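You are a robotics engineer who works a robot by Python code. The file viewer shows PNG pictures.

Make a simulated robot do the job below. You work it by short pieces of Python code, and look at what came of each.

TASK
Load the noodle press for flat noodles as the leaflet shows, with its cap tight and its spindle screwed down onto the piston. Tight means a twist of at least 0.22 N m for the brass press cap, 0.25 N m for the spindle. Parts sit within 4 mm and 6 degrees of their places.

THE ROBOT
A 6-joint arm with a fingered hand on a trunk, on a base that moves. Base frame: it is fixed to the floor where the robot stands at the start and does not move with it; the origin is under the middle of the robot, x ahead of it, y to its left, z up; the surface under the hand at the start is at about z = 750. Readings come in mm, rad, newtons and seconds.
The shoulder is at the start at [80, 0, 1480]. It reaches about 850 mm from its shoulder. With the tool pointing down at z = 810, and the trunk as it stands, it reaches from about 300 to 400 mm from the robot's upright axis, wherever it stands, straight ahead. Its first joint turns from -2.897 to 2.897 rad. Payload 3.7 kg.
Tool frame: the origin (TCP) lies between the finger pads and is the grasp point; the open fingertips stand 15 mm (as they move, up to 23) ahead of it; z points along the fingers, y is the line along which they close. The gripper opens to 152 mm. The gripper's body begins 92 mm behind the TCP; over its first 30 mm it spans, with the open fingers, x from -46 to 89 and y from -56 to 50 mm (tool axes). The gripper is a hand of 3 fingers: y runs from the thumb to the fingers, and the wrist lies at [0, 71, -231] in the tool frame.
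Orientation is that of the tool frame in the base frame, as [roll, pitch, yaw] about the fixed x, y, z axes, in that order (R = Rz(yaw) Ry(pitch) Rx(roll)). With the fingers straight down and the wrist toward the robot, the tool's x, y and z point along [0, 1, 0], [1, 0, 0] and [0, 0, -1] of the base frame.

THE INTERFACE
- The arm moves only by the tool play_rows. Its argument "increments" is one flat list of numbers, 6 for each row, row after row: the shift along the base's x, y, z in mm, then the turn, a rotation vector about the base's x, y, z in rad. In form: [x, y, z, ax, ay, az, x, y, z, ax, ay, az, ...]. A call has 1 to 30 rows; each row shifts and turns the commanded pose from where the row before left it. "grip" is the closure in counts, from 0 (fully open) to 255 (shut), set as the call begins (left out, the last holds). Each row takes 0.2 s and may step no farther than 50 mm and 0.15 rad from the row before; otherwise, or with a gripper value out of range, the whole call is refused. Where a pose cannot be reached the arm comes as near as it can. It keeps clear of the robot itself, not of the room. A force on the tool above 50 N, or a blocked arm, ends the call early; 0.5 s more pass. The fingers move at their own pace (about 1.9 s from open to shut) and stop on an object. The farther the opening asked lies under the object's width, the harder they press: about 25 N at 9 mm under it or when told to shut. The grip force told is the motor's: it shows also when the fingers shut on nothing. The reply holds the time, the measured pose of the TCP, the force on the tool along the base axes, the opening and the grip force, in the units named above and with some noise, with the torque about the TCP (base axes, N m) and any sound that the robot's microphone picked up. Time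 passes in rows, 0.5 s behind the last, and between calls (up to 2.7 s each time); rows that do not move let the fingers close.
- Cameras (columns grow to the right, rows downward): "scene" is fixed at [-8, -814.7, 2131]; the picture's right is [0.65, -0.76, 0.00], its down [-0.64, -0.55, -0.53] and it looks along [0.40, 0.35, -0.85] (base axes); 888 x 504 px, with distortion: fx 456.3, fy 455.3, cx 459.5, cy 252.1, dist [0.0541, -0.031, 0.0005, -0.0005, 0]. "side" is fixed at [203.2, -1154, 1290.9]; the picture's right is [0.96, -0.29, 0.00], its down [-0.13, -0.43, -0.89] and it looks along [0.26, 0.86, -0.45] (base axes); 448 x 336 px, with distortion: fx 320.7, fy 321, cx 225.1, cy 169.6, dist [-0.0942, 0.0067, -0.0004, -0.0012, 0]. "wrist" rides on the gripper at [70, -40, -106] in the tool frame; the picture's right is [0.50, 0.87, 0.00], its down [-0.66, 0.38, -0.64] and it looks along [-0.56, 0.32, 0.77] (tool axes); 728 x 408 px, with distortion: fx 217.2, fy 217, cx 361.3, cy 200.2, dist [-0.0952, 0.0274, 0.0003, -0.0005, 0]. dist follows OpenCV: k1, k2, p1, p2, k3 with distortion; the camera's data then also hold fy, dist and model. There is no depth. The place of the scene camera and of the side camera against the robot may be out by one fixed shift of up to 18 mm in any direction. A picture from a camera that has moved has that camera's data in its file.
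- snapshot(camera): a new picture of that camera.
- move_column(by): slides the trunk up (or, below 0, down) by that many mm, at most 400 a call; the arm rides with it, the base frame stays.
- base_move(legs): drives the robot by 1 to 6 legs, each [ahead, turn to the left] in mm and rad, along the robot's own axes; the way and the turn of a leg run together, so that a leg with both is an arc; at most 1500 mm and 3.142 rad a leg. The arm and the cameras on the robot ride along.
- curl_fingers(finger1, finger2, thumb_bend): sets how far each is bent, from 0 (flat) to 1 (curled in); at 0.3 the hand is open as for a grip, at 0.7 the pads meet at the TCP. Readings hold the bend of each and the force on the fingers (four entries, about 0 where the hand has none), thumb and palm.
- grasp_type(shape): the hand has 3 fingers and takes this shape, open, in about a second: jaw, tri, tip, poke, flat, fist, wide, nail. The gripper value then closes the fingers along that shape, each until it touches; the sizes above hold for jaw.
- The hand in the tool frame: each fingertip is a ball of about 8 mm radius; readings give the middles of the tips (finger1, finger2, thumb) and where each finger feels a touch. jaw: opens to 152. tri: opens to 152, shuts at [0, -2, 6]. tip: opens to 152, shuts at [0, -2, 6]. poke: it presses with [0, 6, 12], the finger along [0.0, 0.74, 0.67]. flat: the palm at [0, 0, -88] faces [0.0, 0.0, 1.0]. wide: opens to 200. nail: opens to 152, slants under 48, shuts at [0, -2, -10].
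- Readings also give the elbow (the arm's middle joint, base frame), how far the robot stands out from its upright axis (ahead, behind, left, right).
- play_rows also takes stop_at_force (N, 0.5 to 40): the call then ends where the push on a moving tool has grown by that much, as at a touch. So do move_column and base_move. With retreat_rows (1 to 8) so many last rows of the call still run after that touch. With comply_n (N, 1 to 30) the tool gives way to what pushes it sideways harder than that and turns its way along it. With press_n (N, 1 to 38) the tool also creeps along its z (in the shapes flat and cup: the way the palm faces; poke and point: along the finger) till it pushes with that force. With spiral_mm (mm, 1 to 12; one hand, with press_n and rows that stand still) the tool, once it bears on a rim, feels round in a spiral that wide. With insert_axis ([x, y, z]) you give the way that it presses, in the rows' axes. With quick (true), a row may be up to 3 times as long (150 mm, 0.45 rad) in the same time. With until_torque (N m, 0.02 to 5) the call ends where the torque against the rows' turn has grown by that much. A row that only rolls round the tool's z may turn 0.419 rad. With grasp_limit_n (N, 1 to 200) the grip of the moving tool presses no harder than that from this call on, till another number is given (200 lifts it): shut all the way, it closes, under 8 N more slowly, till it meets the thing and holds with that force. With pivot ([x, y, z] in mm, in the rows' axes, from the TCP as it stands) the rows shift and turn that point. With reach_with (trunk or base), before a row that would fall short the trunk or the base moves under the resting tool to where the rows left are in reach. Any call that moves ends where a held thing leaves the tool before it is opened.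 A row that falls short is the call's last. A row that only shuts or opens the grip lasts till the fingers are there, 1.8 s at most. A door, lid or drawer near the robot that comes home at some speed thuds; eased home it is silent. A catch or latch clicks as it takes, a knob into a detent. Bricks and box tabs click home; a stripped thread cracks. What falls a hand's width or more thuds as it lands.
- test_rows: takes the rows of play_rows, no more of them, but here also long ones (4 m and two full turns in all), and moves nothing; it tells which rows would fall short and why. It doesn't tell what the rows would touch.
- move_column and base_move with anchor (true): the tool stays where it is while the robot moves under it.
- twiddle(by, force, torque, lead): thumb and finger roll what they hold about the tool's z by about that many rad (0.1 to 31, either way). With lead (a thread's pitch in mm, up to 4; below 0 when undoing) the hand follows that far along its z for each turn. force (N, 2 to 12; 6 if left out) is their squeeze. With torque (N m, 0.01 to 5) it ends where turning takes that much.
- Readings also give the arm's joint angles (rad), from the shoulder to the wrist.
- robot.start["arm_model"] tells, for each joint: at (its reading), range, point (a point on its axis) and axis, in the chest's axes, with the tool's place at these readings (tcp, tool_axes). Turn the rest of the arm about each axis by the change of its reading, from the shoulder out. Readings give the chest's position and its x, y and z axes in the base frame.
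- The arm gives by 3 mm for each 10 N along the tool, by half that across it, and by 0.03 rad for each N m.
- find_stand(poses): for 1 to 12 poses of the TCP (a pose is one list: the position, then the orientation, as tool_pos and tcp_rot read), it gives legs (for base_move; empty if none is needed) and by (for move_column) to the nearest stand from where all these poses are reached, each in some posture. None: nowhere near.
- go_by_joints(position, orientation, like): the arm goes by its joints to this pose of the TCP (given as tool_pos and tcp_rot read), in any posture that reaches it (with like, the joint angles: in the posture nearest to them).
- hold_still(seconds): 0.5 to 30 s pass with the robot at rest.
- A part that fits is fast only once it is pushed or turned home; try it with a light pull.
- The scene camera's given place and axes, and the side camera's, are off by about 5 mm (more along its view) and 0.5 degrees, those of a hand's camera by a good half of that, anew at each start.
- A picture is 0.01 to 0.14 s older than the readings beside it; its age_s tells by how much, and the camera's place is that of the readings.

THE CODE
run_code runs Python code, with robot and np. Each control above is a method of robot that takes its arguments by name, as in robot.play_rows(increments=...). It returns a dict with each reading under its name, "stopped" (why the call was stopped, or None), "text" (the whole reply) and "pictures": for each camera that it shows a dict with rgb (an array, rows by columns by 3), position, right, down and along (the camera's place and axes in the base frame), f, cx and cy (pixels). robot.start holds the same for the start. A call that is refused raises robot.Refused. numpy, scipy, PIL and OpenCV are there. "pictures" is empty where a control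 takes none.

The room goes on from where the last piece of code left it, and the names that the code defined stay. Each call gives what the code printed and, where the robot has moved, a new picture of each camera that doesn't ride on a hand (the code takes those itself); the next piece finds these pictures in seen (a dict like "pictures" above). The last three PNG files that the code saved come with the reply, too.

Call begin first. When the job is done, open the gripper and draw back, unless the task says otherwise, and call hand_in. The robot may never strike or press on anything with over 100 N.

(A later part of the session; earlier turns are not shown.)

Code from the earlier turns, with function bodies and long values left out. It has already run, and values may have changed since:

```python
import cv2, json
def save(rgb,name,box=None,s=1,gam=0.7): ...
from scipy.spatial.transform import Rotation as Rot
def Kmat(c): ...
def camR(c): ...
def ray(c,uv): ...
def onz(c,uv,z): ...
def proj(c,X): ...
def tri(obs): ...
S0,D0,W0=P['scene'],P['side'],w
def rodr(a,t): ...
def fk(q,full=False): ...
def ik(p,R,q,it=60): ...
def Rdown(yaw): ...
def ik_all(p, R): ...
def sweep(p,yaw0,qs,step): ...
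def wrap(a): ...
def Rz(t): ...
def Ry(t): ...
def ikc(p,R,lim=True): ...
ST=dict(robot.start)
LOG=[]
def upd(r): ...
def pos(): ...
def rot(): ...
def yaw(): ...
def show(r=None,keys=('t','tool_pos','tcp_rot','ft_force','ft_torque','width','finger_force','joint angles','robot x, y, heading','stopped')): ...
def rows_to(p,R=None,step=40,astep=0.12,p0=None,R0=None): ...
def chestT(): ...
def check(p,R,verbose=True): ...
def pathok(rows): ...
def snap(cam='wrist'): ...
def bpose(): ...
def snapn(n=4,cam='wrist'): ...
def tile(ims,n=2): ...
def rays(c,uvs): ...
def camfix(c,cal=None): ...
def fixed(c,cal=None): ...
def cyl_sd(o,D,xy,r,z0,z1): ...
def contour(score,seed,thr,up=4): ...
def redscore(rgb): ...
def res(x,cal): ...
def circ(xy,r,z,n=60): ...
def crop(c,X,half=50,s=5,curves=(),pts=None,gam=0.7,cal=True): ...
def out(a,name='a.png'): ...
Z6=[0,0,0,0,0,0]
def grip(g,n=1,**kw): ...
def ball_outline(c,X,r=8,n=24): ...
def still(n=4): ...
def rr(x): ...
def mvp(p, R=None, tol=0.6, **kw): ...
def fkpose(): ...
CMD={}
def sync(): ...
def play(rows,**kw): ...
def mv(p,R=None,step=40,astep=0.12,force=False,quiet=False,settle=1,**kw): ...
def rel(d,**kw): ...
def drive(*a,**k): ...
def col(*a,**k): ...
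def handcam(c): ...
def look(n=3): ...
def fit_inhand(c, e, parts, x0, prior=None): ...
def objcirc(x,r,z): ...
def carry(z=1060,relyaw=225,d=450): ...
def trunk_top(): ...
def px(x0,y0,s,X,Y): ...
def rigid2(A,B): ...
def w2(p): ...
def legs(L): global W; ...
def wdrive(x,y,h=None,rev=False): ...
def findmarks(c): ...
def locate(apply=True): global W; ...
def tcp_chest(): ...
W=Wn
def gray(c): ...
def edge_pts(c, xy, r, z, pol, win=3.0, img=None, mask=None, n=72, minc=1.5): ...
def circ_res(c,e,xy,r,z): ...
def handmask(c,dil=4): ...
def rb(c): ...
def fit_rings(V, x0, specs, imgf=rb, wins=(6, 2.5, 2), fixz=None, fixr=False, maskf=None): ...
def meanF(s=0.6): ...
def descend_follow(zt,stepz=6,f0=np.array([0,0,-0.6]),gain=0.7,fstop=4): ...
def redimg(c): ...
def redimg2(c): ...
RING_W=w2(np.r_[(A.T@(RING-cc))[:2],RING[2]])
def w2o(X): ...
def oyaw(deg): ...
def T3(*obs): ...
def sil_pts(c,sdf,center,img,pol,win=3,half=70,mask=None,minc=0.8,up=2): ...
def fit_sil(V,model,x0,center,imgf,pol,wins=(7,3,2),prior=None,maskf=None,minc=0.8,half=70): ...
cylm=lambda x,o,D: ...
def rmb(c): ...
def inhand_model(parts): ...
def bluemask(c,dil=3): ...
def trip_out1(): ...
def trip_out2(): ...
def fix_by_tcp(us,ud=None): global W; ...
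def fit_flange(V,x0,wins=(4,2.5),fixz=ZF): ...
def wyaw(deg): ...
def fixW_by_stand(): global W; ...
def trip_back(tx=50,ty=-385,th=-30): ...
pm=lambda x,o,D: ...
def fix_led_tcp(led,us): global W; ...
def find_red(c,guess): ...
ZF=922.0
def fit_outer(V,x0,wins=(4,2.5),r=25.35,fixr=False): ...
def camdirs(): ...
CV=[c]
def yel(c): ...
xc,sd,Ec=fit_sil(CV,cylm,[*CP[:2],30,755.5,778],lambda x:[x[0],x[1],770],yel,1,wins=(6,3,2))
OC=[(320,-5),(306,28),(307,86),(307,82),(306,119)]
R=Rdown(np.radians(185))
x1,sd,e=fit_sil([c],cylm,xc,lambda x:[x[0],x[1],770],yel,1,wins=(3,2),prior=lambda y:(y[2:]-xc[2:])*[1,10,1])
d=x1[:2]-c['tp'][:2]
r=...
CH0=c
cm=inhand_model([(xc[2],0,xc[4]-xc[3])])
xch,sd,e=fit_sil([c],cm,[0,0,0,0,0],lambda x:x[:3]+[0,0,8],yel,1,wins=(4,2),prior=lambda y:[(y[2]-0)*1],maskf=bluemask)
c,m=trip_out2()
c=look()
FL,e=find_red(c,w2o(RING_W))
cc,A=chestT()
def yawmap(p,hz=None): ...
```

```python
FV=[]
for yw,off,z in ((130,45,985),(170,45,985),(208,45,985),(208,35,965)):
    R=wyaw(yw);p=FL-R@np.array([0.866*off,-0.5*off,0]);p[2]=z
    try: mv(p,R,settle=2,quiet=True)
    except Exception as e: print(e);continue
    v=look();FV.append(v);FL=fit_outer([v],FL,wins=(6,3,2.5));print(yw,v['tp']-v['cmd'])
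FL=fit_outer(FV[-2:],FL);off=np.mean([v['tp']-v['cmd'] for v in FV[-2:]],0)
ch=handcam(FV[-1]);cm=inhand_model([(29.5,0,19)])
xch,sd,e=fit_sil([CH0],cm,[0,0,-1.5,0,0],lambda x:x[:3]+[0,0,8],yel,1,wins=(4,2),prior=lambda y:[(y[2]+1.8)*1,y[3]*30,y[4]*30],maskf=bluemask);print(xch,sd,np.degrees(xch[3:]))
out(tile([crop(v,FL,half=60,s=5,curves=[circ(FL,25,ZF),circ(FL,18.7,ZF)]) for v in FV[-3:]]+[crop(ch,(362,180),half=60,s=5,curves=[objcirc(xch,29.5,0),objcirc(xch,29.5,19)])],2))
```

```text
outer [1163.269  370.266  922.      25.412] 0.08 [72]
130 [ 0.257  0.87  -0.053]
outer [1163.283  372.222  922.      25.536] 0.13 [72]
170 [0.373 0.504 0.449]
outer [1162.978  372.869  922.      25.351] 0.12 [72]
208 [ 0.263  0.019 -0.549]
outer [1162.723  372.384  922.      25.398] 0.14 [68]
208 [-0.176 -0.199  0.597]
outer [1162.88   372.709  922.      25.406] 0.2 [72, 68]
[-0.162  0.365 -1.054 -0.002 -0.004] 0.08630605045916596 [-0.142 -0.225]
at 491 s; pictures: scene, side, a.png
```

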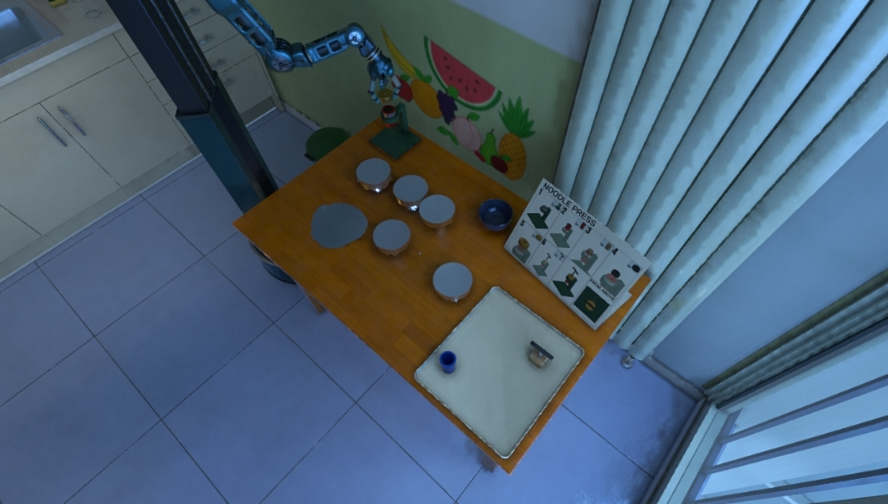

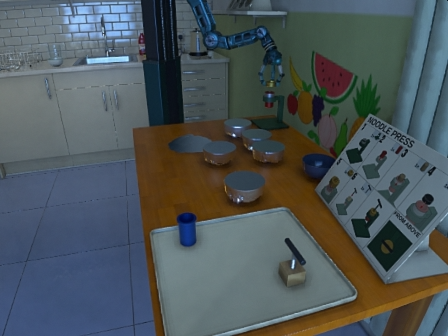

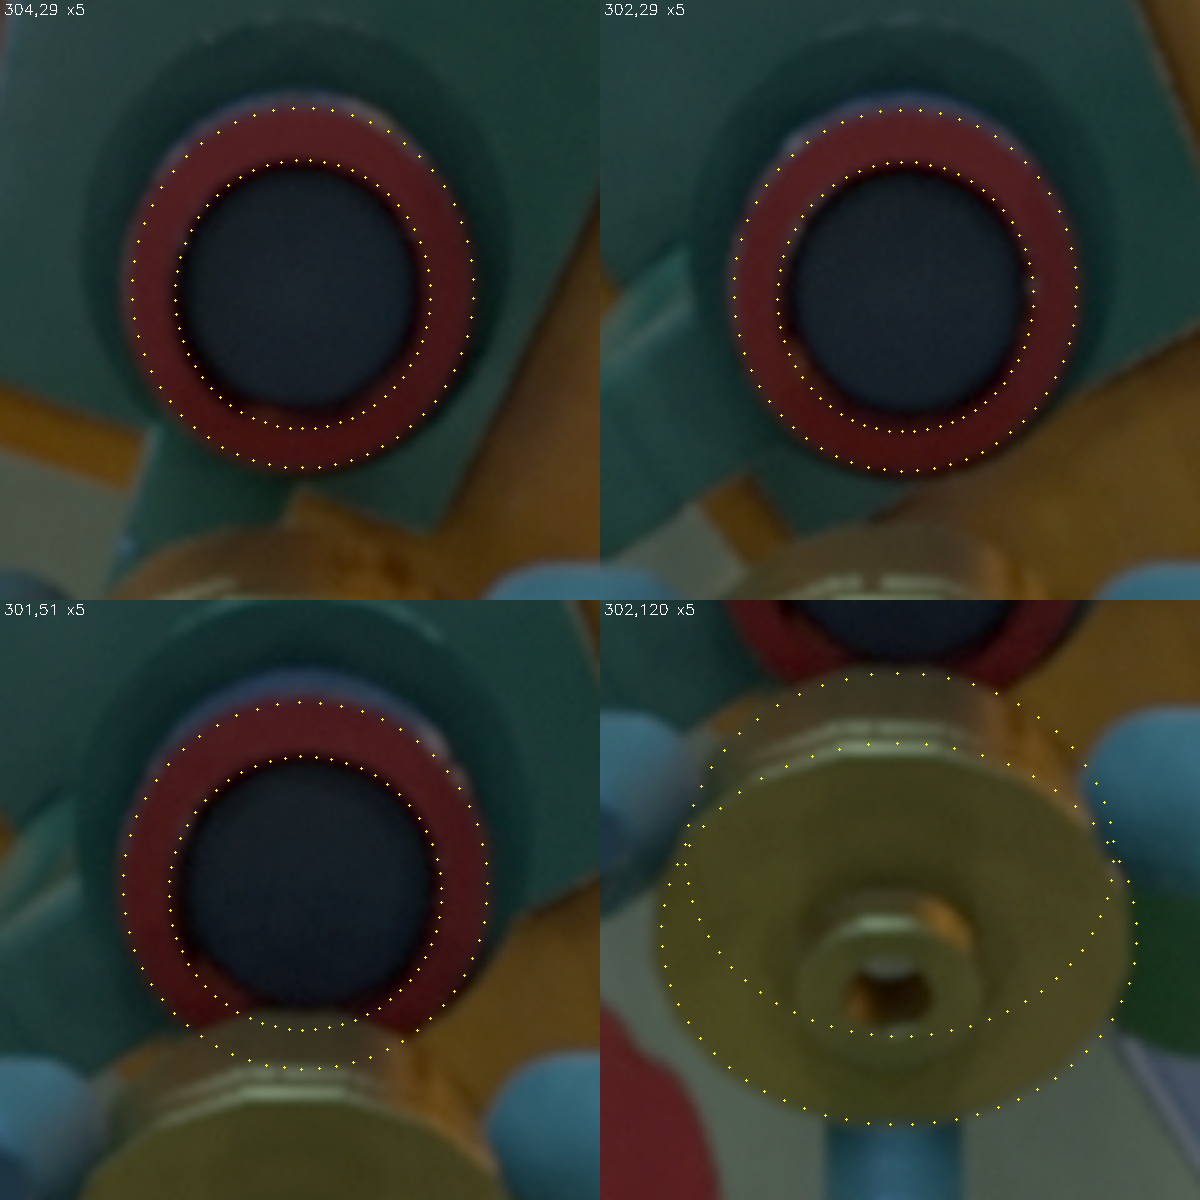

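```python
def tipcentre():
    F=np.array(ST['fingertips'])[:,:2];A=2*(F[1:]-F[0]);b=(F[1:]**2).sum(1)-(F[0]**2).sum();c=np.linalg.solve(A,b);return c,np.linalg.norm(F[0]-c)
def gmb(c): a=c['rgb'].astype(float);return a[...,1]-a[...,2]
def capfit(c,x0):
    ch=handcam(c);m=bluemask(ch)
    a=ch['rgb'].astype(float);m|=cv2.dilate(((a[...,0]-a[...,1])>9).astype(np.uint8)*(np.arange(408)[:,None]>150).astype(np.uint8),np.ones((5,5),np.uint8))>0
    x,sd,e=fit_sil([ch],cm,x0,lambda x:x[:3]+[0,0,8],gmb,1,wins=(4,2),prior=lambda y:[(y[2]+1.1)*3,y[3]*40,y[4]*40],maskf=lambda v:m,minc=0.6);print('cap in hand',x,round(sd,2),len(e[0]),'tips',tipcentre());return x,e[0]
xch2,e=capfit(FV[-1],xch)
CB=np.array([xch2[0],xch2[1],17.5]);R=wyaw(208)
mv(FL+[0,0,5]-R@CB-off*[1,1,0],R,step=6,settle=2,stop_at_force=3);c2=look(4)
xch3,e3=capfit(c2,xch2);print(c2['tp']+c2['tR']@CB,c2['tp']-c2['cmd'])
out(tile([crop(handcam(c2),(362,170),half=65,s=6,pts=e3,curves=[objcirc(xch3,29.5,0),objcirc(xch3,29.5,19)]),crop(c2,(362,170),half=65,s=6,curves=[circ(FL,26,919),circ(FL,26,897),circ(FL,35,897)])],2))
```

```text
cap in hand [ 0.07  -0.954 -1.349 -0.001 -0.019] 0.15 61 tips (array([ 0.69 , -0.342]), np.float64(34.16266138801898))
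t=493.6 | tool_pos=[1161.8, 373.7, 943.5] | tcp_rot=[3.139, -0.003, -2.578] | ft_force=[0.0, 0.1, -1.9] | ft_torque=[0.0, 0.01, 0.02] | width=54.1 | finger_force=13.7 | joint angles=[0.005, 0.262, 0.0, 1.506, -0.255, -1.117, -2.747] | robot x, y, heading=[755.1, 713.9, -0.64] | stopped=None
cap in hand [-0.462 -0.815 -1.216 -0.003 -0.008] 0.13 41 tips (array([ 0.69 , -0.342]), np.float64(34.16266138801898))
[1162.31   373.145  926.973] [-0.461  0.335 -0.024]
at 494 s; pictures: scene, side, a.png
```

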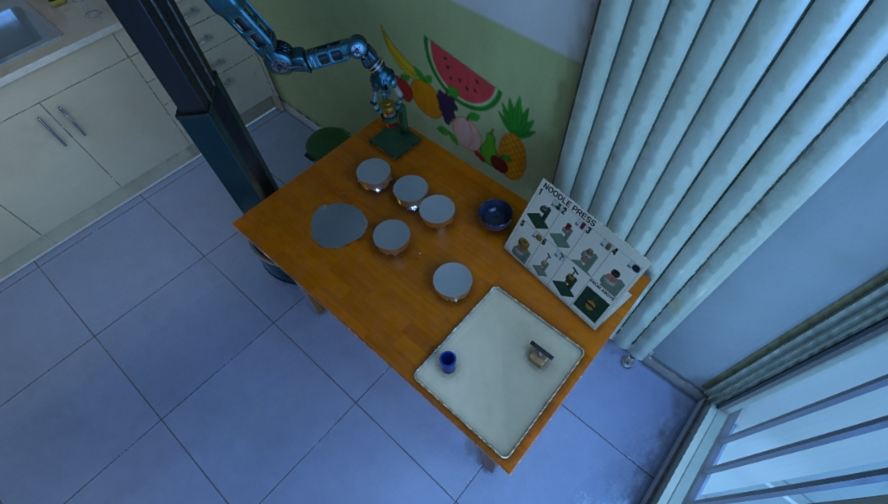

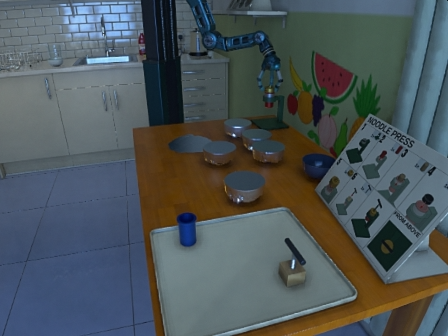

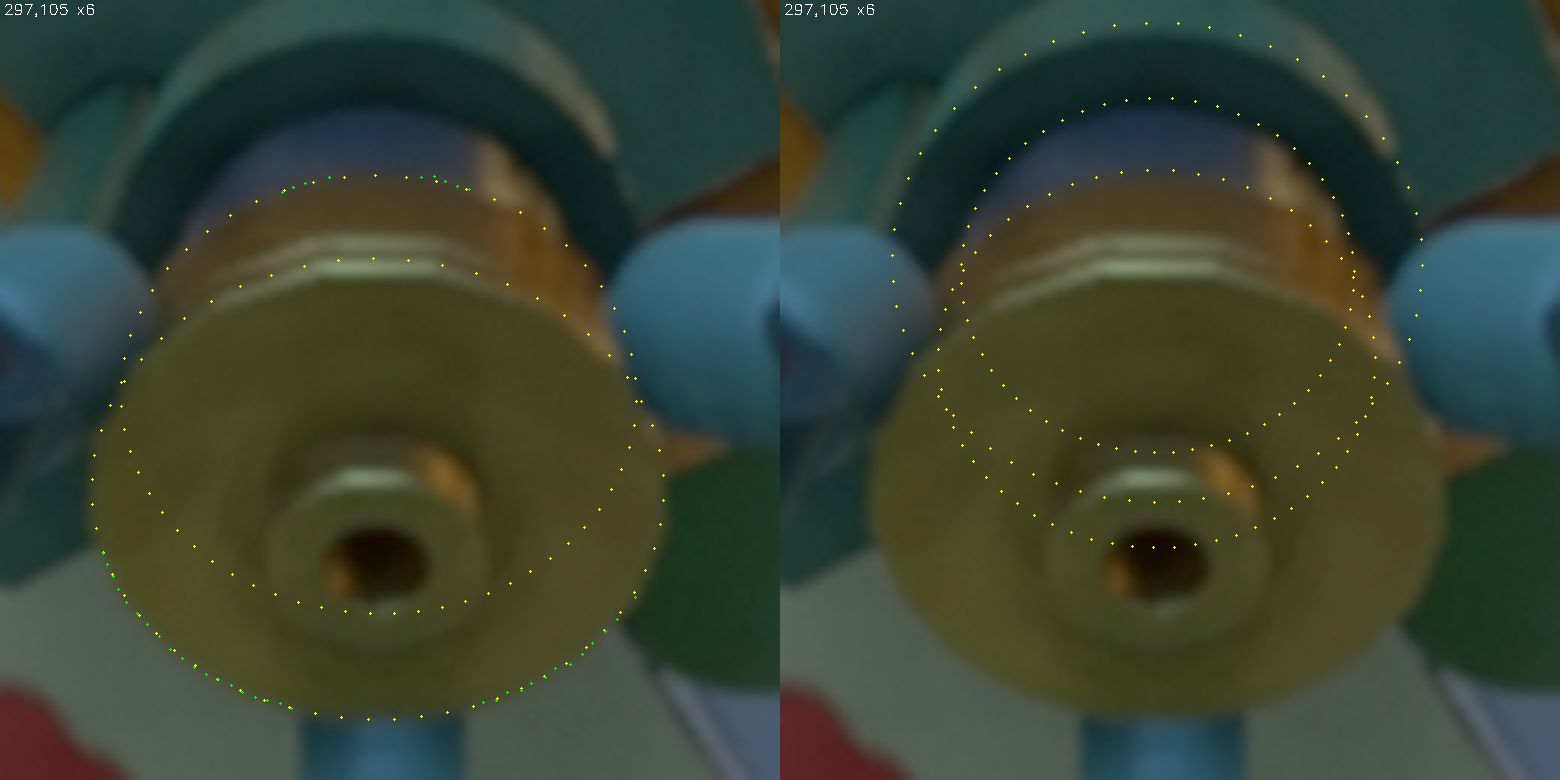

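```python
def meanFT(n=3):
    Fs=[];Ts=[]
    for k in range(n):
        r=upd(robot.hold_still(seconds=0.5));Fs.append(r.get('mean force',r['ft_force']));Ts.append(r['ft_torque'])
    return np.mean(Fs,0),np.mean(Ts,0)
F0,T0_=meanFT();print(F0,T0_)
for k in range(18):
    r=play([[0,0,-1.5,0,0,0],Z6],stop_at_force=4)
    F,T=meanFT(1);print(round(CMD['p'][2],1),round(fkpose()[0][2],1),F-F0,T,ST['finger forces'],r['stopped'])
    if F[2]-F0[2]>2.0 or r['stopped']: break
c2=look(4);out(crop(c2,(362,170),half=65,s=6))
```

```text
[-0.11   0.003 -1.93 ] [ 0.    -0.     0.003]
943.0 943.1 [ 0.02  -0.113 -0.28 ] [ 0.01 -0.03  0.03] [10.7, 13.0, 0.0, 0.0, 12.9, 0.0] None
941.5 942.7 [ 0.38  -0.003  0.07 ] [-0.03 -0.01  0.01] [10.5, 13.0, 0.1, 0.1, 13.0, 0.0] None
940.0 941.4 [ 0.15  -0.103 -0.23 ] [-0.01  0.01 -0.04] [10.0, 12.8, 0.0, 0.0, 12.8, 0.1] None
938.5 938.9 [-0.09   0.157  0.22 ] [-0.01  0.    0.01] [9.9, 12.8, 0.1, 0.0, 12.8, 0.0] None
937.0 937.8 [ 0.05  -0.013  2.54 ] [ 0.01  0.02 -0.01] [9.9, 13.1, 0.0, 0.1, 13.4, 0.0] None
at 502 s; pictures: scene, side, a.png
```

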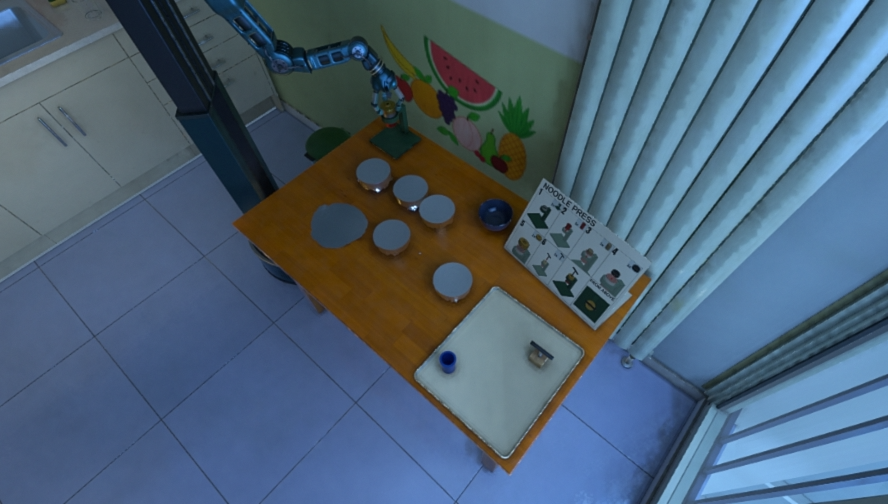

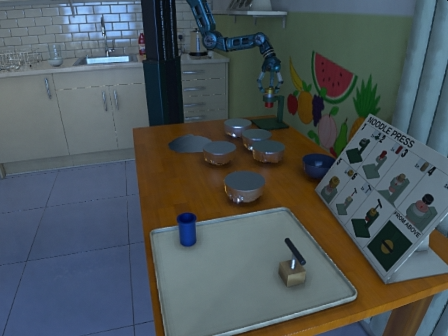

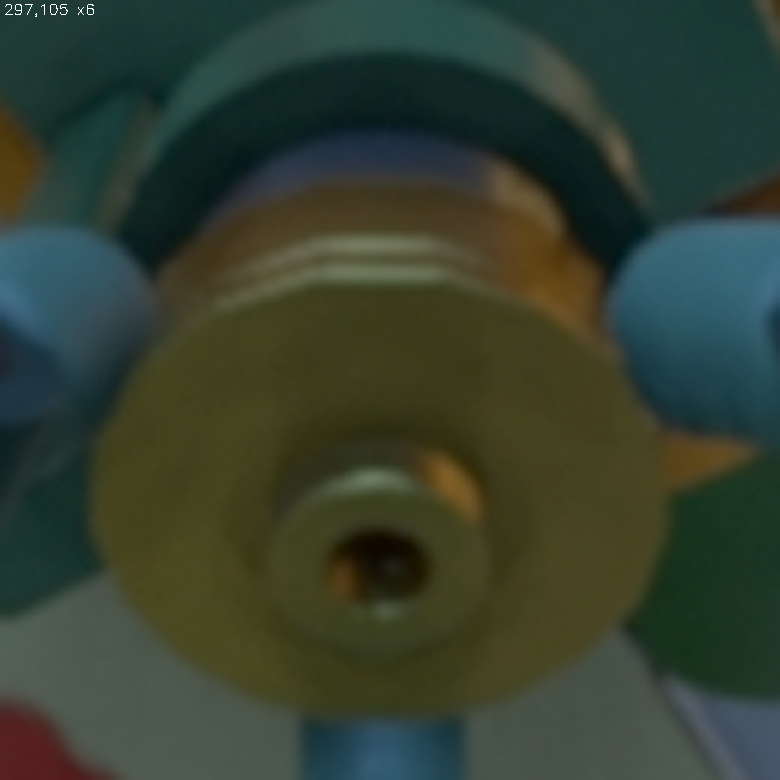

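```python
for k in range(2):
    r=play([[0,0,-1.0,0,0,0],Z6],stop_at_force=6)
    F,T=meanFT(6);dF=F-F0;print(round(CMD['p'][2],1),round(fkpose()[0][2],1),dF,T,'contact xy mm',np.array([-T[1],T[0]])/max(dF[2],.1)*1000,ST['finger forces'],ST['fingertips'],r['stopped'])
c3=look(4);out(crop(c3,(362,170),half=65,s=6))
```

```text
936.0 938.2 [ 1.505 -1.215  4.483] [-0.062  0.018  0.04 ] contact xy mm [ -4.089 -13.755] [9.8, 13.0, 0.1, 0.0, 13.8, 0.0] [[29.9, 17.3, 5.0], [-29.2, 16.2, 5.4], [0.1, -34.5, 5.8]] None
935.0 936.2 [1.503 0.575 6.488] [-0.07   0.028  0.008] contact xy mm [ -4.367 -10.789] [10.2, 13.6, 0.0, 0.0, 14.0, 0.1] [[29.9, 17.3, 5.0], [-29.2, 16.2, 5.4], [0.1, -35.0, 5.4]] None
at 510 s; pictures: scene, side, a.png
```

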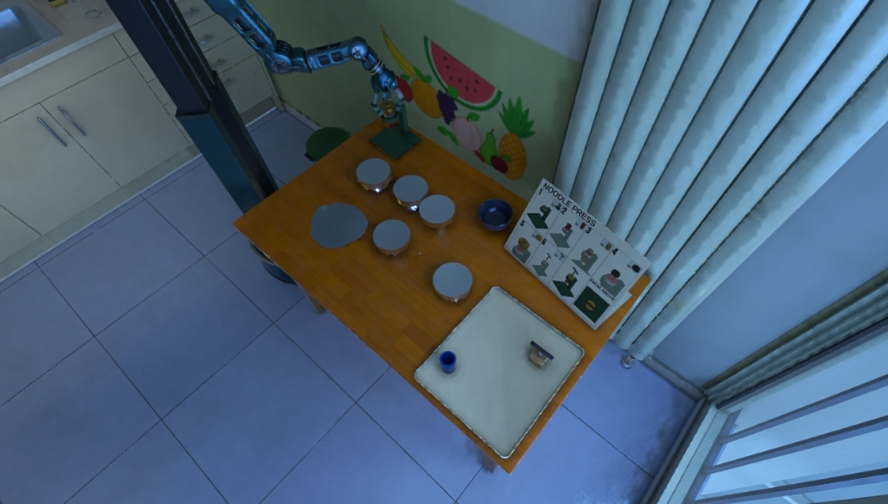

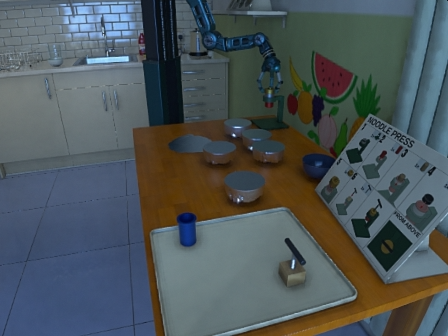

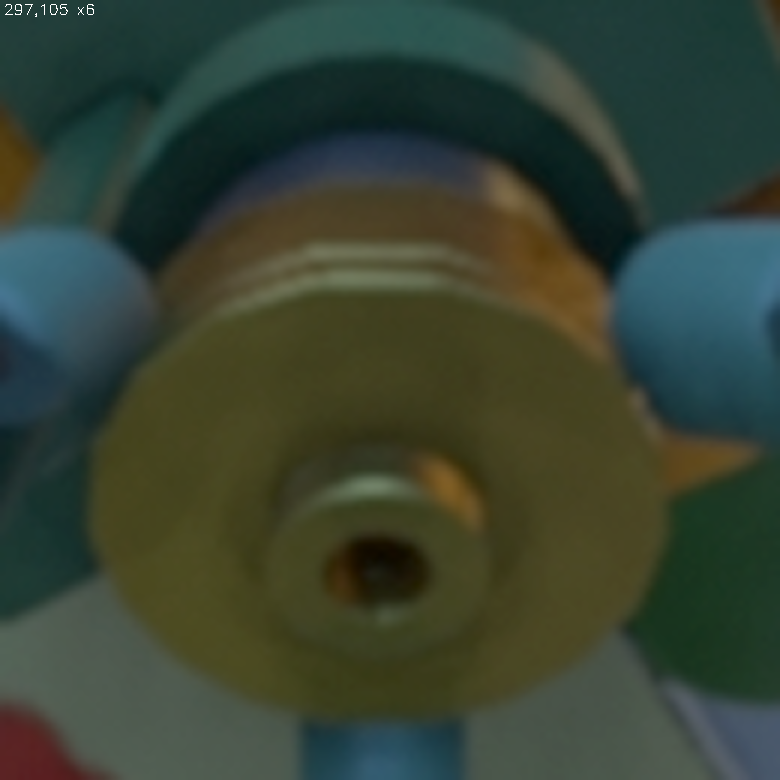

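```python
P0=CMD['p'].copy();rt,aw=camdirs()
def seat(dxy,ztop=940.5,zmin=922,thr=2.0):
    mv([*CMD['p'][:2],ztop],quiet=True);mv([*(P0[:2]+dxy[:2]),ztop],quiet=True)
    Fh=meanF()-F0
    mv([*CMD['p'][:2],938.5],quiet=True,stop_at_force=4)
    while CMD['p'][2]>zmin:
        r=play([[0,0,-1.0,0,0,0],Z6],stop_at_force=5);F=meanF()-F0
        if F[2]>thr or r['stopped']: break
    F,T=meanFT(3);print('off',dxy[:2],'hover F',Fh,'z',round(CMD['p'][2],1),round(fkpose()[0][2],1),F-F0,T,r['stopped']);return CMD['p'][2]
z=seat(-1.3*aw)
c3=look(4);out(crop(c3,(362,170),half=65,s=6))
```

```text
off [-0.607 -1.15 ] hover F [0.14  0.257 0.14 ] z 931.5 932.6 [ 0.287 -0.187  4.53 ] [-0.023 -0.04  -0.037] None
at 526 s; pictures: scene, side, a.png
```

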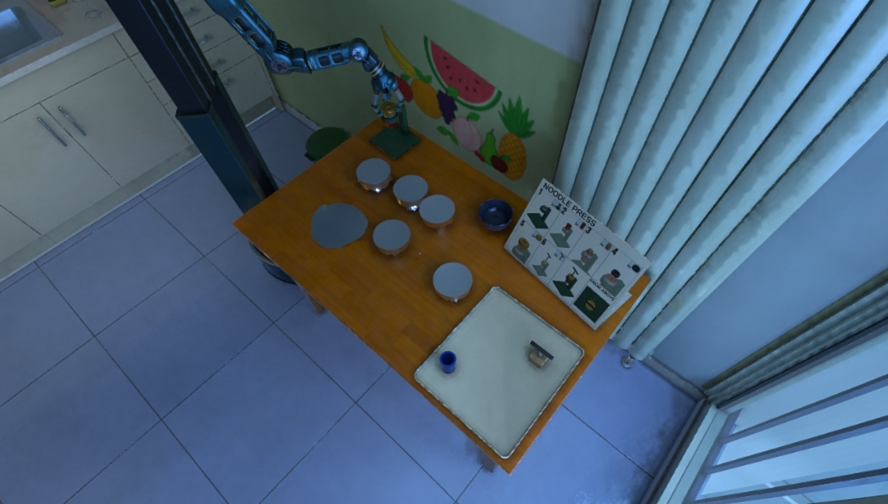

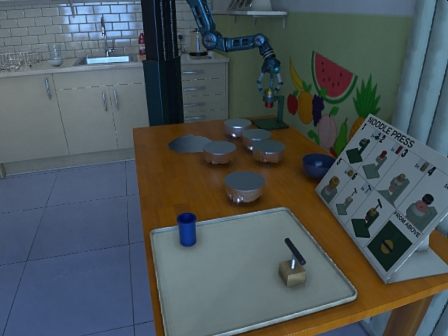

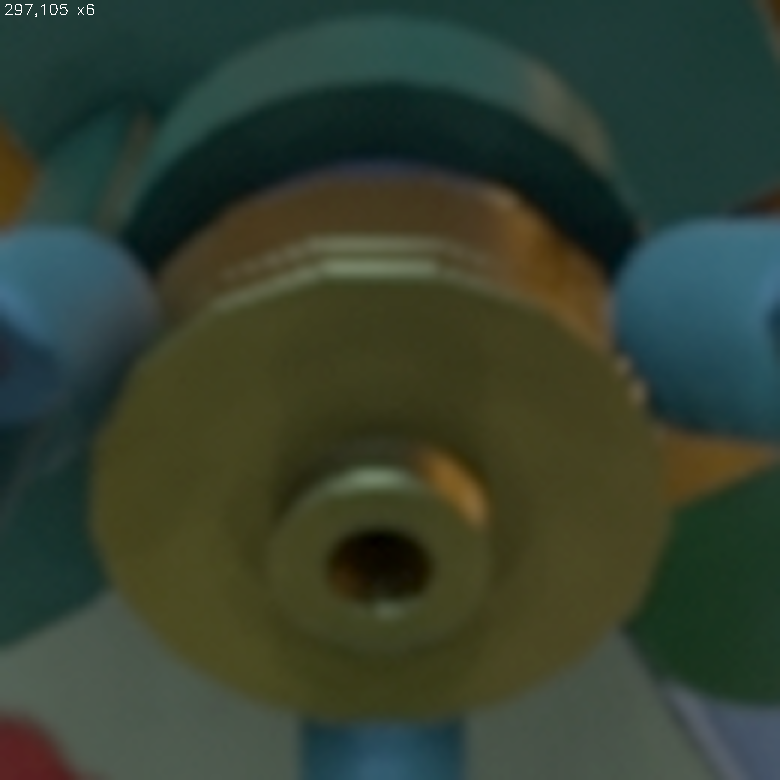

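```python
def wy(): return np.degrees(np.arctan2(CMD['R'][1,0],CMD['R'][0,0])-(bpose()[2]-W[2]))%360
def turn_rows(deg,per=0.08,pitch=0.0,cen=np.zeros(3)):
    n=int(np.ceil(abs(np.radians(deg))/per));a=np.radians(deg)/n;R=CMD['R'].copy();rows=[]
    for k in range(n):
        R2=Rz(a)@R;d=R@cen-R2@cen;rows.append([d[0],d[1],pitch*a/(2*np.pi),0,0,a]);R=R2
    return rows
CEN=np.array([-0.2,-0.8,0])
for k in range(4):
    rows=turn_rows(-22,pitch=3.0,cen=CEN);assert pathok(rows) is None
    r=play(rows+[Z6],until_torque=0.2)
    F,T=meanFT(2);F=F-F0
    print(round(wy()),CMD['p'],round(fkpose()[0][2],1),F,T,ST['finger forces'],r['stopped'])
    if r['stopped']: break
    d=np.r_[np.clip(F[:2]*0.2,-1,1),np.clip((F[2]-3.5)*0.3,-1,1)]
    play([list(d)+[0,0,0]])
c3=look(4);out(crop(c3,(362,170),half=90,s=5))
```

```text
186 [1162.038  372.676  931.317] 932.5 [ 1.8   -1.563  2.385] [-0.015 -0.01   0.025] [9.3, 12.9, 0.1, 0.0, 13.9, 0.0] None
164 [1162.704  372.435  930.799] 933.0 [-1.325 -2.198  2.1  ] [-0.005 -0.02   0.03 ] [9.9, 12.6, 0.0, 0.0, 14.2, 0.1] None
142 [1162.75   371.947  930.196] 931.8 [-1.295 -1.953  5.11 ] [0.005 0.005 0.04 ] [9.7, 12.9, 0.0, 0.0, 14.2, 0.1] None
120 [1162.762  371.396  930.495] 932.0 [-1.715 -1.848  1.875] [-0.035  0.01   0.04 ] [9.6, 12.6, 0.0, 0.0, 14.2, 0.1] None
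at 539 s; pictures: scene, side, a.png
```

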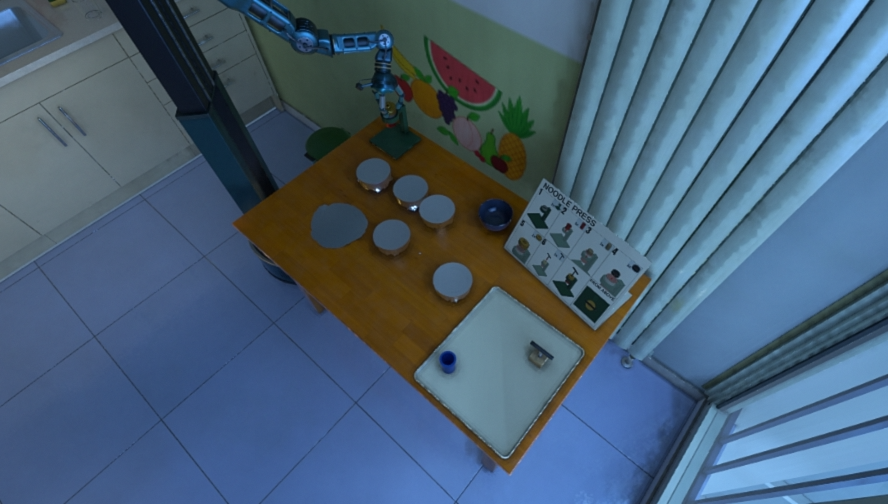

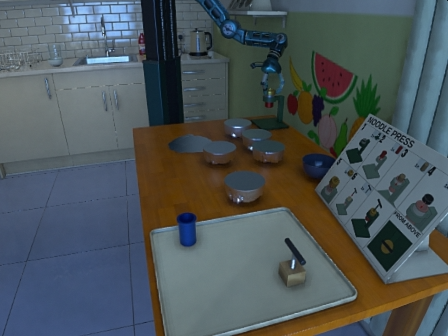

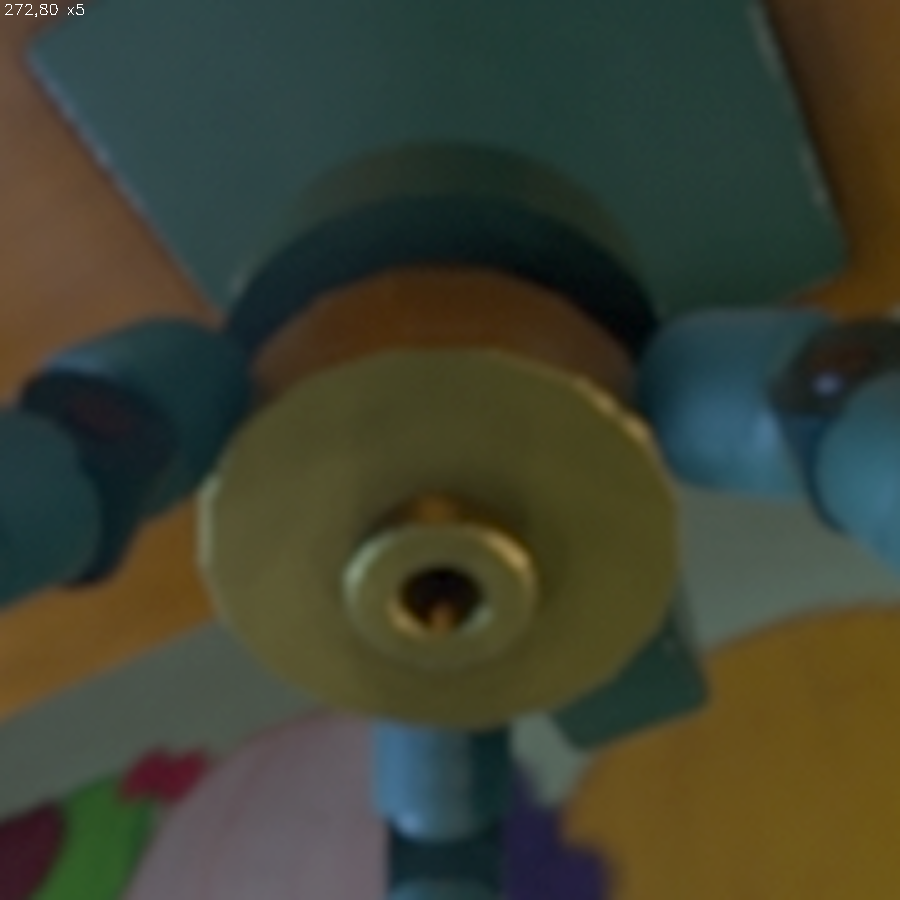

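```python
z0=CMD['p'][2]
for k in range(3):
    r=play([[0,0,1.0,0,0,0],Z6],stop_at_force=6);F,T=meanFT(1);print(round(CMD['p'][2],1),round(fkpose()[0][2],1),F-F0,r['stopped'])
    if F[2]-F0[2]<-2.5 or r['stopped']: break
mv([*CMD['p'][:2],z0+0.5],quiet=True);print(meanF()-F0)
```

```text
931.0 933.0 [ 0.22  -0.393  0.41 ] None
932.0 933.0 [-0.32   0.147 -0.02 ] None
933.0 932.9 [-0.41   0.307 -2.91 ] None
[-0.61   0.137  1.55 ]
at 545 s; pictures: scene, side
```

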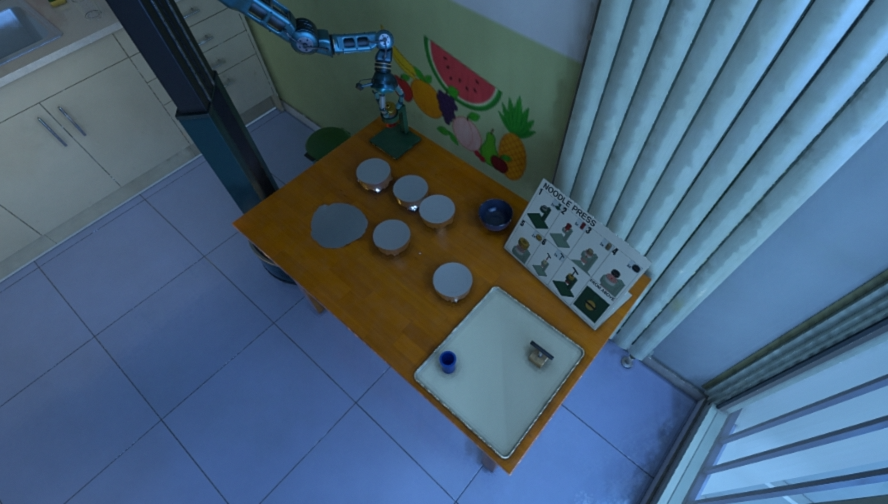

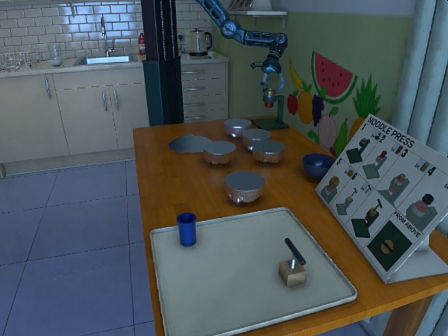

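```python
def ctr(y): 
    t=(y-120)/88;return np.array([1162.5,371.0])*(1-t)+np.array([1162.3,372.6])*t
TOT=88
def regrip(y=208,dz=0.0,lim=14):
    z=CMD['p'][2]+dz
    grip(128,2)
    mv([*ctr(y),z],wyaw(y),quiet=True,astep=0.12)
    grip(146,1);grip(255,3,grasp_limit_n=6);grip(255,3,grasp_limit_n=lim)
    F,T=meanFT(1);print('regrip',ST['width'],ST['finger forces'],tipcentre()[0],F,T)
def stroke(nseg=4,seg=22,tq=0.15,pitch=3.0):
    global TOT
    for k in range(nseg):
        y0=wy();rows=turn_rows(-seg,pitch=pitch,per=0.06)
        dc=(ctr(y0-seg)-ctr(y0))/len(rows)
        for row in rows: row[0]+=dc[0];row[1]+=dc[1]
        assert pathok(rows) is None
        r=play(rows+[Z6],until_torque=tq);TOT+=y0-wy()
        F,T=meanFT(2)
        print(round(wy()),round(TOT),CMD['p'],round(fkpose()[0][2],1),F,T,r['stopped']);show(r,())
        if r['stopped'] or T[2]>0.15: return True
        d=np.r_[np.clip(F[:2]*0.2,-1,1),np.clip((F[2]-1.0)*0.3,-1,1)]
        play([list(d)+[0,0,0]])
    return False
for s in range(3):
    regrip()
    if stroke(): break
c3=look(4);out(crop(c3,(362,170),half=90,s=5))
```

```text
regrip 53.6 [13.2, 11.7, 0.0, 0.0, 13.3, 0.0] [2.198 0.452] [ 0.01 -2.1  -0.4 ] [-0.01  0.03 -0.01]
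186 110 [1162.35   372.2    930.324] 930.2 [ 0.61  -1.175  0.215] [0.025 0.005 0.04 ] None

164 132 [1162.522  371.565  929.906] 930.9 [-0.7   0.83 -2.46] [ 0.02  -0.02   0.025] None

142 154 [1162.432  371.331  928.722] 930.5 [ 0.375 -3.15  -0.08 ] [ 0.03  -0.01   0.055] None

120 176 [1162.557  370.301  928.215] 929.9 [-0.26 -0.34  0.07] [0.01 0.01 0.01] None

regrip 54.1 [11.4, 11.1, 0.1, 0.0, 11.9, 0.0] [2.3   1.018] [ 0.78 -1.09  0.05] [-0.04  0.    0.03]
186 198 [1162.35   372.2    927.753] 928.9 [ 0.02 -3.14 -0.09] [-0.07   0.035  0.035] None

164 220 [1162.404  371.172  927.242] 927.3 [-0.165 -0.16   0.17 ] [-0.015  0.025  0.02 ] None

142 242 [1162.421  370.74   926.81 ] 927.2 [-2.245  1.52   0.085] [0.065 0.065 0.025] None

120 264 [1162.022  370.644  926.352] 927.3 [-2.53   1.175  0.37 ] [0.04  0.05  0.035] None

regrip 53.2 [12.5, 13.3, 0.1, 0.1, 11.3, 0.0] [0.836 3.055] [ 1.16 -1.47  0.08] [ 0.05 -0.06  0.03]
186 286 [1162.35  372.2   925.98] 928.1 [-2.245 -1.425 -0.08 ] [-0.02   0.005  0.055] None

164 308 [1161.951  371.515  925.472] 927.5 [-3.535 -0.25  -0.25 ] [0.015 0.    0.04 ] None

142 330 [1161.294  371.065  924.914] 927.6 [-2.015  1.96   0.04 ] [ 0.015 -0.015  0.03 ] None

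120 352 [1160.941  371.057  924.443] 927.9 [-3.65  3.12 -0.12] [ 0.03  -0.02   0.055] None
at 620 s; pictures: scene, side, a.png
```

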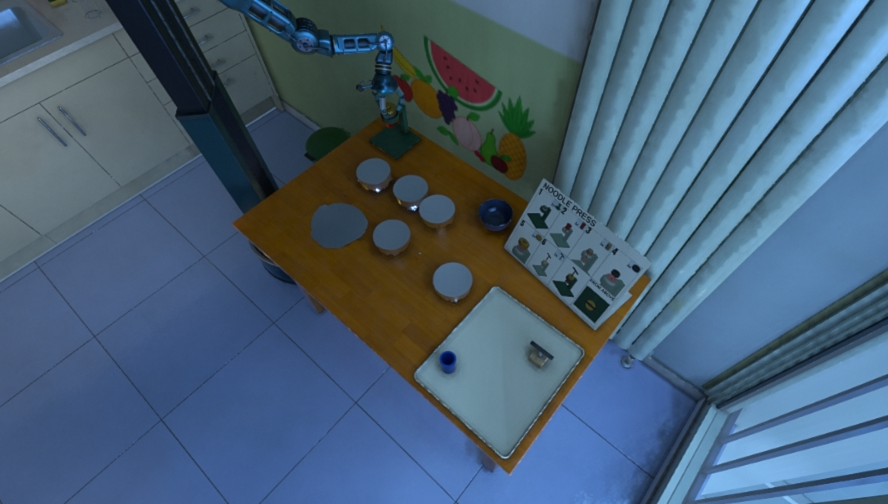

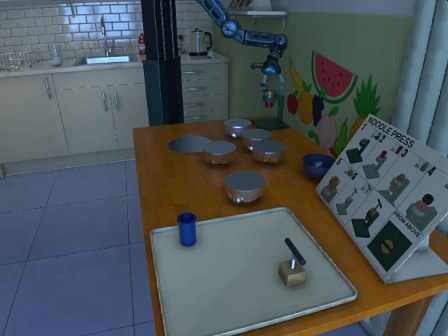

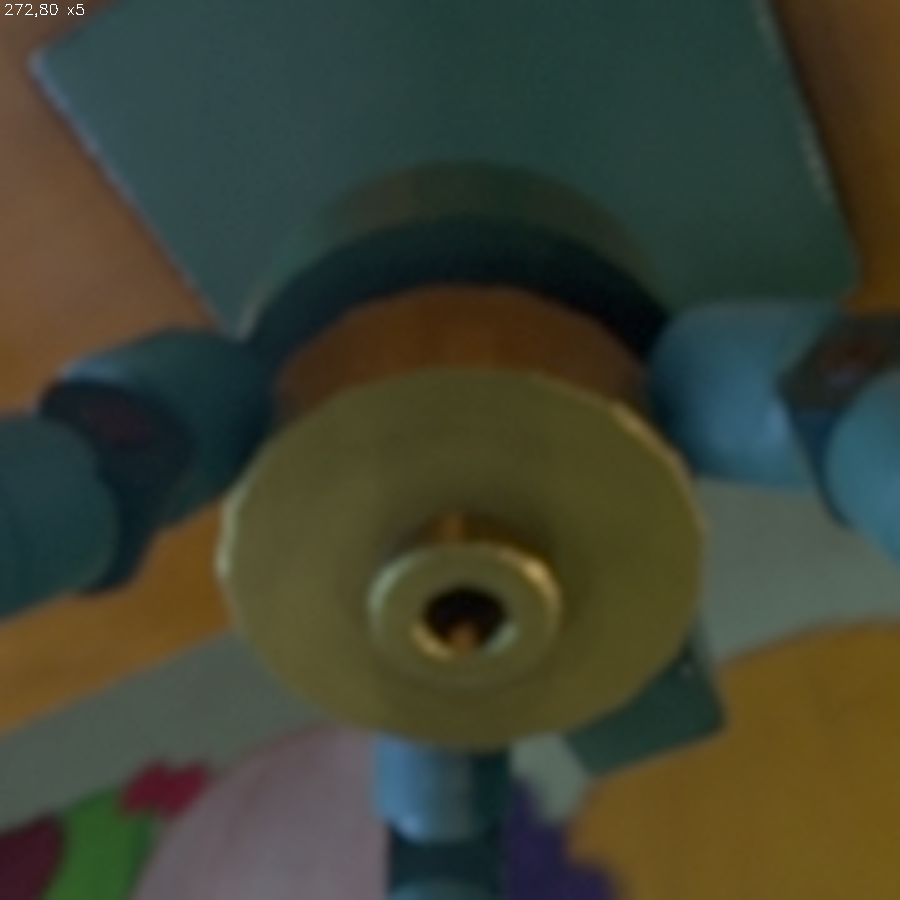

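```python
print(CMD['p'],pos(),fkpose()[0],ST['chest position'],ST['tcp_rot'],Rot.from_matrix(CMD['R']).as_euler('xyz'))
last=None
for l in LOG[-75:]:
    s=(l['tool_pos'],l['tcp_rot'],l['chest position'],l['width'])
    if last is None or np.abs(np.array(s[0])-last[0]).max()>0.5 or abs(s[3]-last[3])>2: print(l['t'],s,l['ft_force'],l['stopped'])
    last=s
Sn=snapn(4,'scene')
out(tile([crop(S0,(396,135),half=35,s=9,cal=False),crop(Sn,(396,135),half=35,s=9,cal=False)],2))
print(LOG[-4]['text'])
```

```text
[1160.211  371.681  924.107] [1160.7  369.4  927.1] [1161.158  369.761  927.605] [753.3, 715.5, 1479.5] [-3.14, 0.0, 2.176] [3.142 0.    2.167]
539.2 ([1161.9, 370.9, 931.3], [3.138, 0.005, 2.173], [751.0, 714.7, 1479.5], 54.9) [-0.8, -0.2, 2.3] None
541.6 ([1162.6, 371.2, 931.9], [3.138, 0.004, 2.173], [753.4, 714.3, 1480.1], 54.8) [-0.6, 0.0, -2.9] None
546.5 ([1163.3, 370.8, 931.3], [3.139, 0.004, 2.173], [753.3, 714.4, 1480.1], 75.2) [0.0, 0.7, -0.5] None
549.5 ([1164.1, 373.8, 931.3], [3.139, 0.003, -2.577], [753.2, 714.4, 1480.1], 75.2) [0.4, -0.7, -0.1] None
550.4 ([1164.1, 374.0, 931.4], [3.14, 0.005, -2.579], [753.1, 714.5, 1480.1], 64.2) [0.0, 0.3, 0.5] None
551.8 ([1164.1, 373.7, 931.3], [3.14, 0.004, -2.579], [753.2, 714.3, 1480.1], 53.6) [-0.3, -1.3, -0.2] None
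555.7 ([1163.3, 371.5, 930.7], [-3.141, -0.001, -2.963], [754.3, 714.3, 1479.3], 53.8) [0.9, -1.9, 0.1] None
560.2 ([1162.1, 370.1, 929.3], [3.135, -0.001, 2.937], [754.2, 714.5, 1479.2], 53.3) [-1.4, 0.8, -1.6] None
569.4 ([1162.4, 369.4, 929.7], [3.14, -0.001, 2.171], [753.7, 714.9, 1479.3], 54.2) [-0.4, -0.1, 0.5] None
573.4 ([1162.7, 369.3, 929.4], [3.14, -0.001, 2.171], [752.5, 715.0, 1478.5], 75.4) [0.2, 0.3, -0.4] None
576.5 ([1163.0, 371.4, 929.5], [-3.14, -0.002, -2.576], [752.4, 714.9, 1478.5], 75.4) [-0.5, -0.4, 0.1] None
577.5 ([1163.1, 371.6, 929.4], [-3.14, 0.0, -2.578], [752.5, 715.0, 1478.5], 65.2) [-0.3, -0.1, -0.8] None
578.8 ([1163.1, 371.3, 929.2], [-3.14, 0.0, -2.578], [752.6, 714.7, 1478.5], 54.8) [0.8, -0.7, 0.1] None
582.1 ([1164.0, 370.3, 928.9], [-3.14, -0.001, -2.963], [753.8, 713.1, 1479.5], 53.7) [-0.2, -2.5, -0.7] None
585.9 ([1163.0, 369.5, 928.0], [-3.14, 0.0, 2.937], [752.6, 713.4, 1478.0], 54.2) [0.0, 0.4, 0.1] None
589.7 ([1163.1, 369.1, 930.6], [-3.138, 0.0, 2.554], [752.5, 713.7, 1478.0], 54.1) [-2.8, 1.4, 0.7] None
593.5 ([1161.3, 369.6, 927.8], [-3.14, -0.002, 2.175], [752.2, 714.4, 1478.4], 53.7) [-2.9, 1.8, -0.5] None
596.8 ([1161.6, 368.6, 929.5], [-3.14, 0.001, 2.174], [754.1, 714.9, 1478.6], 75.5) [-0.6, -0.2, 0.3] None
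599.8 ([1163.8, 369.7, 928.5], [-3.138, 0.0, -2.575], [753.6, 715.0, 1478.6], 75.6) [0.8, 0.0, 0.1] None
600.6 ([1164.2, 369.5, 928.5], [-3.138, 0.0, -2.577], [753.9, 715.0, 1478.6], 63.7) [-0.6, -0.8, -0.3] None
602.1 ([1164.3, 369.6, 928.3], [-3.138, 0.0, -2.577], [754.0, 715.0, 1478.6], 53.4) [-0.1, 0.1, 1.0] None
603.8 ([1163.0, 369.8, 927.6], [-3.14, 0.0, -2.577], [754.2, 714.6, 1478.5], 53.5) [0.2, 0.4, -0.3] None
606.4 ([1163.1, 369.1, 926.6], [3.138, 0.001, -2.962], [752.6, 713.1, 1479.1], 53.2) [-1.8, -1.0, -0.4] None
610.2 ([1162.4, 368.6, 928.1], [3.137, 0.0, 2.944], [751.5, 714.1, 1479.6], 53.2) [-3.1, 0.4, 0.6] None
614.0 ([1160.2, 368.0, 926.9], [3.141, -0.004, 2.555], [751.9, 714.6, 1479.3], 53.3) [-3.1, 2.1, 0.3] None
617.8 ([1160.6, 369.3, 927.1], [-3.14, 0.0, 2.176], [753.0, 715.9, 1479.5], 53.3) [-3.2, 3.8, 0.3] None
t: 617.8
tool_pos: [1160.6, 369.3, 927.1]
tcp_rot: [-3.14, 0.0, 2.176]
ft_force: [-3.2, 3.8, 0.3]
ft_torque: [0.0, 0.01, 0.06]
width: 53.3
finger_force: 14.0
shape: tri
bend: [0.55, 0.56, 0.57]
finger forces: [14.4, 12.9, 0.0, 0.0, 10.5, 0.1]
fingertips: [[32.1, 18.8, 6.1], [-29.7, 17.2, 5.8], [0.1, -32.5, 5.4]]
touch: [[27.3, 16.4, 6.3], [-25.1, 14.9, 6.0], [0.2, -26.6, 6.4]]
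joint angles: [-0.073, 0.599, 0.0, 0.878, -0.648, -1.749, -1.204]
elbow: [1004.6, 548.6, 1216.8]
joints allow a turn about the tool's z of: [0.698, -1.571]
trunk travel left (down, up): [-840.0, 0.0]
robot x, y, heading: [755.1, 713.9, -0.64]
stands out: [608.0, 268.0, 304.0, 304.0]
chest position: [753.0, 715.9, 1479.5]
chest axes: [[0.8005, -0.5994, 0.0005], [0.5994, 0.8005, -0.0001], [-0.0004, 0.0004, 1.0]]
stops so far: 2
at 620 s; pictures: a.png
```

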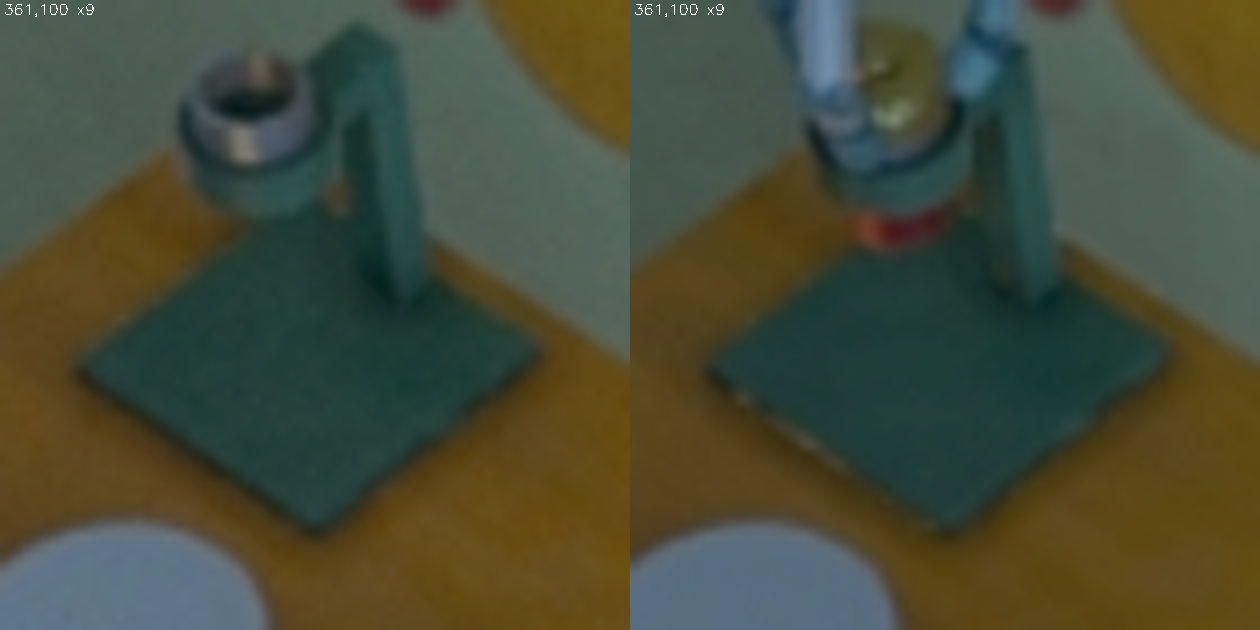

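```python
def regrip(y=208,z=None,lim=14):
    grip(128,2);sync()
    z=CMD['p'][2] if z is None else z
    mv([*ctr(y),z],wyaw(y),quiet=True,astep=0.12)
    grip(146,1);grip(255,3,grasp_limit_n=6);grip(255,3,grasp_limit_n=lim)
    F,T=meanFT(1);print('regrip',ST['width'],ST['finger forces'],tipcentre()[0],F,T,pos())
def stroke(nseg=4,seg=22,tq=0.15,pitch=3.0):
    global TOT
    for k in range(nseg):
        y0=wy();rows=turn_rows(-seg,pitch=pitch,per=0.06,cen=np.r_[tipcentre()[0],0]*0.7)
        assert pathok(rows) is None
        r=play(rows+[Z6],until_torque=tq);TOT+=y0-wy()
        F,T=meanFT(2)
        print(round(wy()),round(TOT),pos(),round(fkpose()[0][2],1),F,T,r['stopped']);show(r,())
        if r['stopped'] or T[2]>0.15: return True
        d=np.r_[np.clip(F[:2]*0.2,-1,1),0]
        play([list(d)+[0,0,0]])
    return False
for s in range(2):
    regrip()
    if s==0: c4=look(3)
    if stroke(): break
c3=look(4);out(tile([crop(c4,(362,170),half=90,s=4),crop(c3,(362,170),half=90,s=4)],2))
```

```text
regrip 54.0 [12.7, 11.6, 0.0, 0.0, 12.6, 0.0] [1.39  0.048] [-0.5   0.21 -0.34] [-0.02  0.01 -0.03] [1162.2  372.3  926.6]
186 374 [1162.3  371.9  926.4] 926.5 [-0.135  0.315 -0.02 ] [-0.005  0.025  0.03 ] None

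164 396 [1162.3  370.2  925.7] 926.8 [0.125 0.12  0.005] [-0.03   0.     0.005] None

142 418 [1162.   369.7  925.7] 927.0 [-0.36   0.09   0.105] [-0.015 -0.005  0.015] None

120 440 [1161.8  370.6  926.4] 926.6 [-0.81  0.33  0.13] [ 0.03 -0.03  0.02] None

regrip 54.6 [11.8, 11.0, 0.1, 0.0, 12.6, 0.1] [1.011 0.124] [0.05 0.37 0.04] [-0.02  0.   -0.04] [1162.4  371.8  926.4]
186 462 [1163.9  370.6  927.8] 926.3 [-0.55   0.255 -0.17 ] [-0.02  -0.02   0.005] None

164 484 [1163.9  370.5  927.9] 927.1 [ 1.185 -1.645  0.175] [ 0.    -0.02   0.015] None

142 506 [1163.7  370.2  927.5] 926.7 [ 1.72  -1.49  -0.215] [-0.01  -0.02   0.005] None

120 528 [1163.1  370.6  927.2] 927.3 [-2.4  -1.42 -1.09] [0.    0.01  0.005] None
at 669 s; pictures: scene, side, a.png
```

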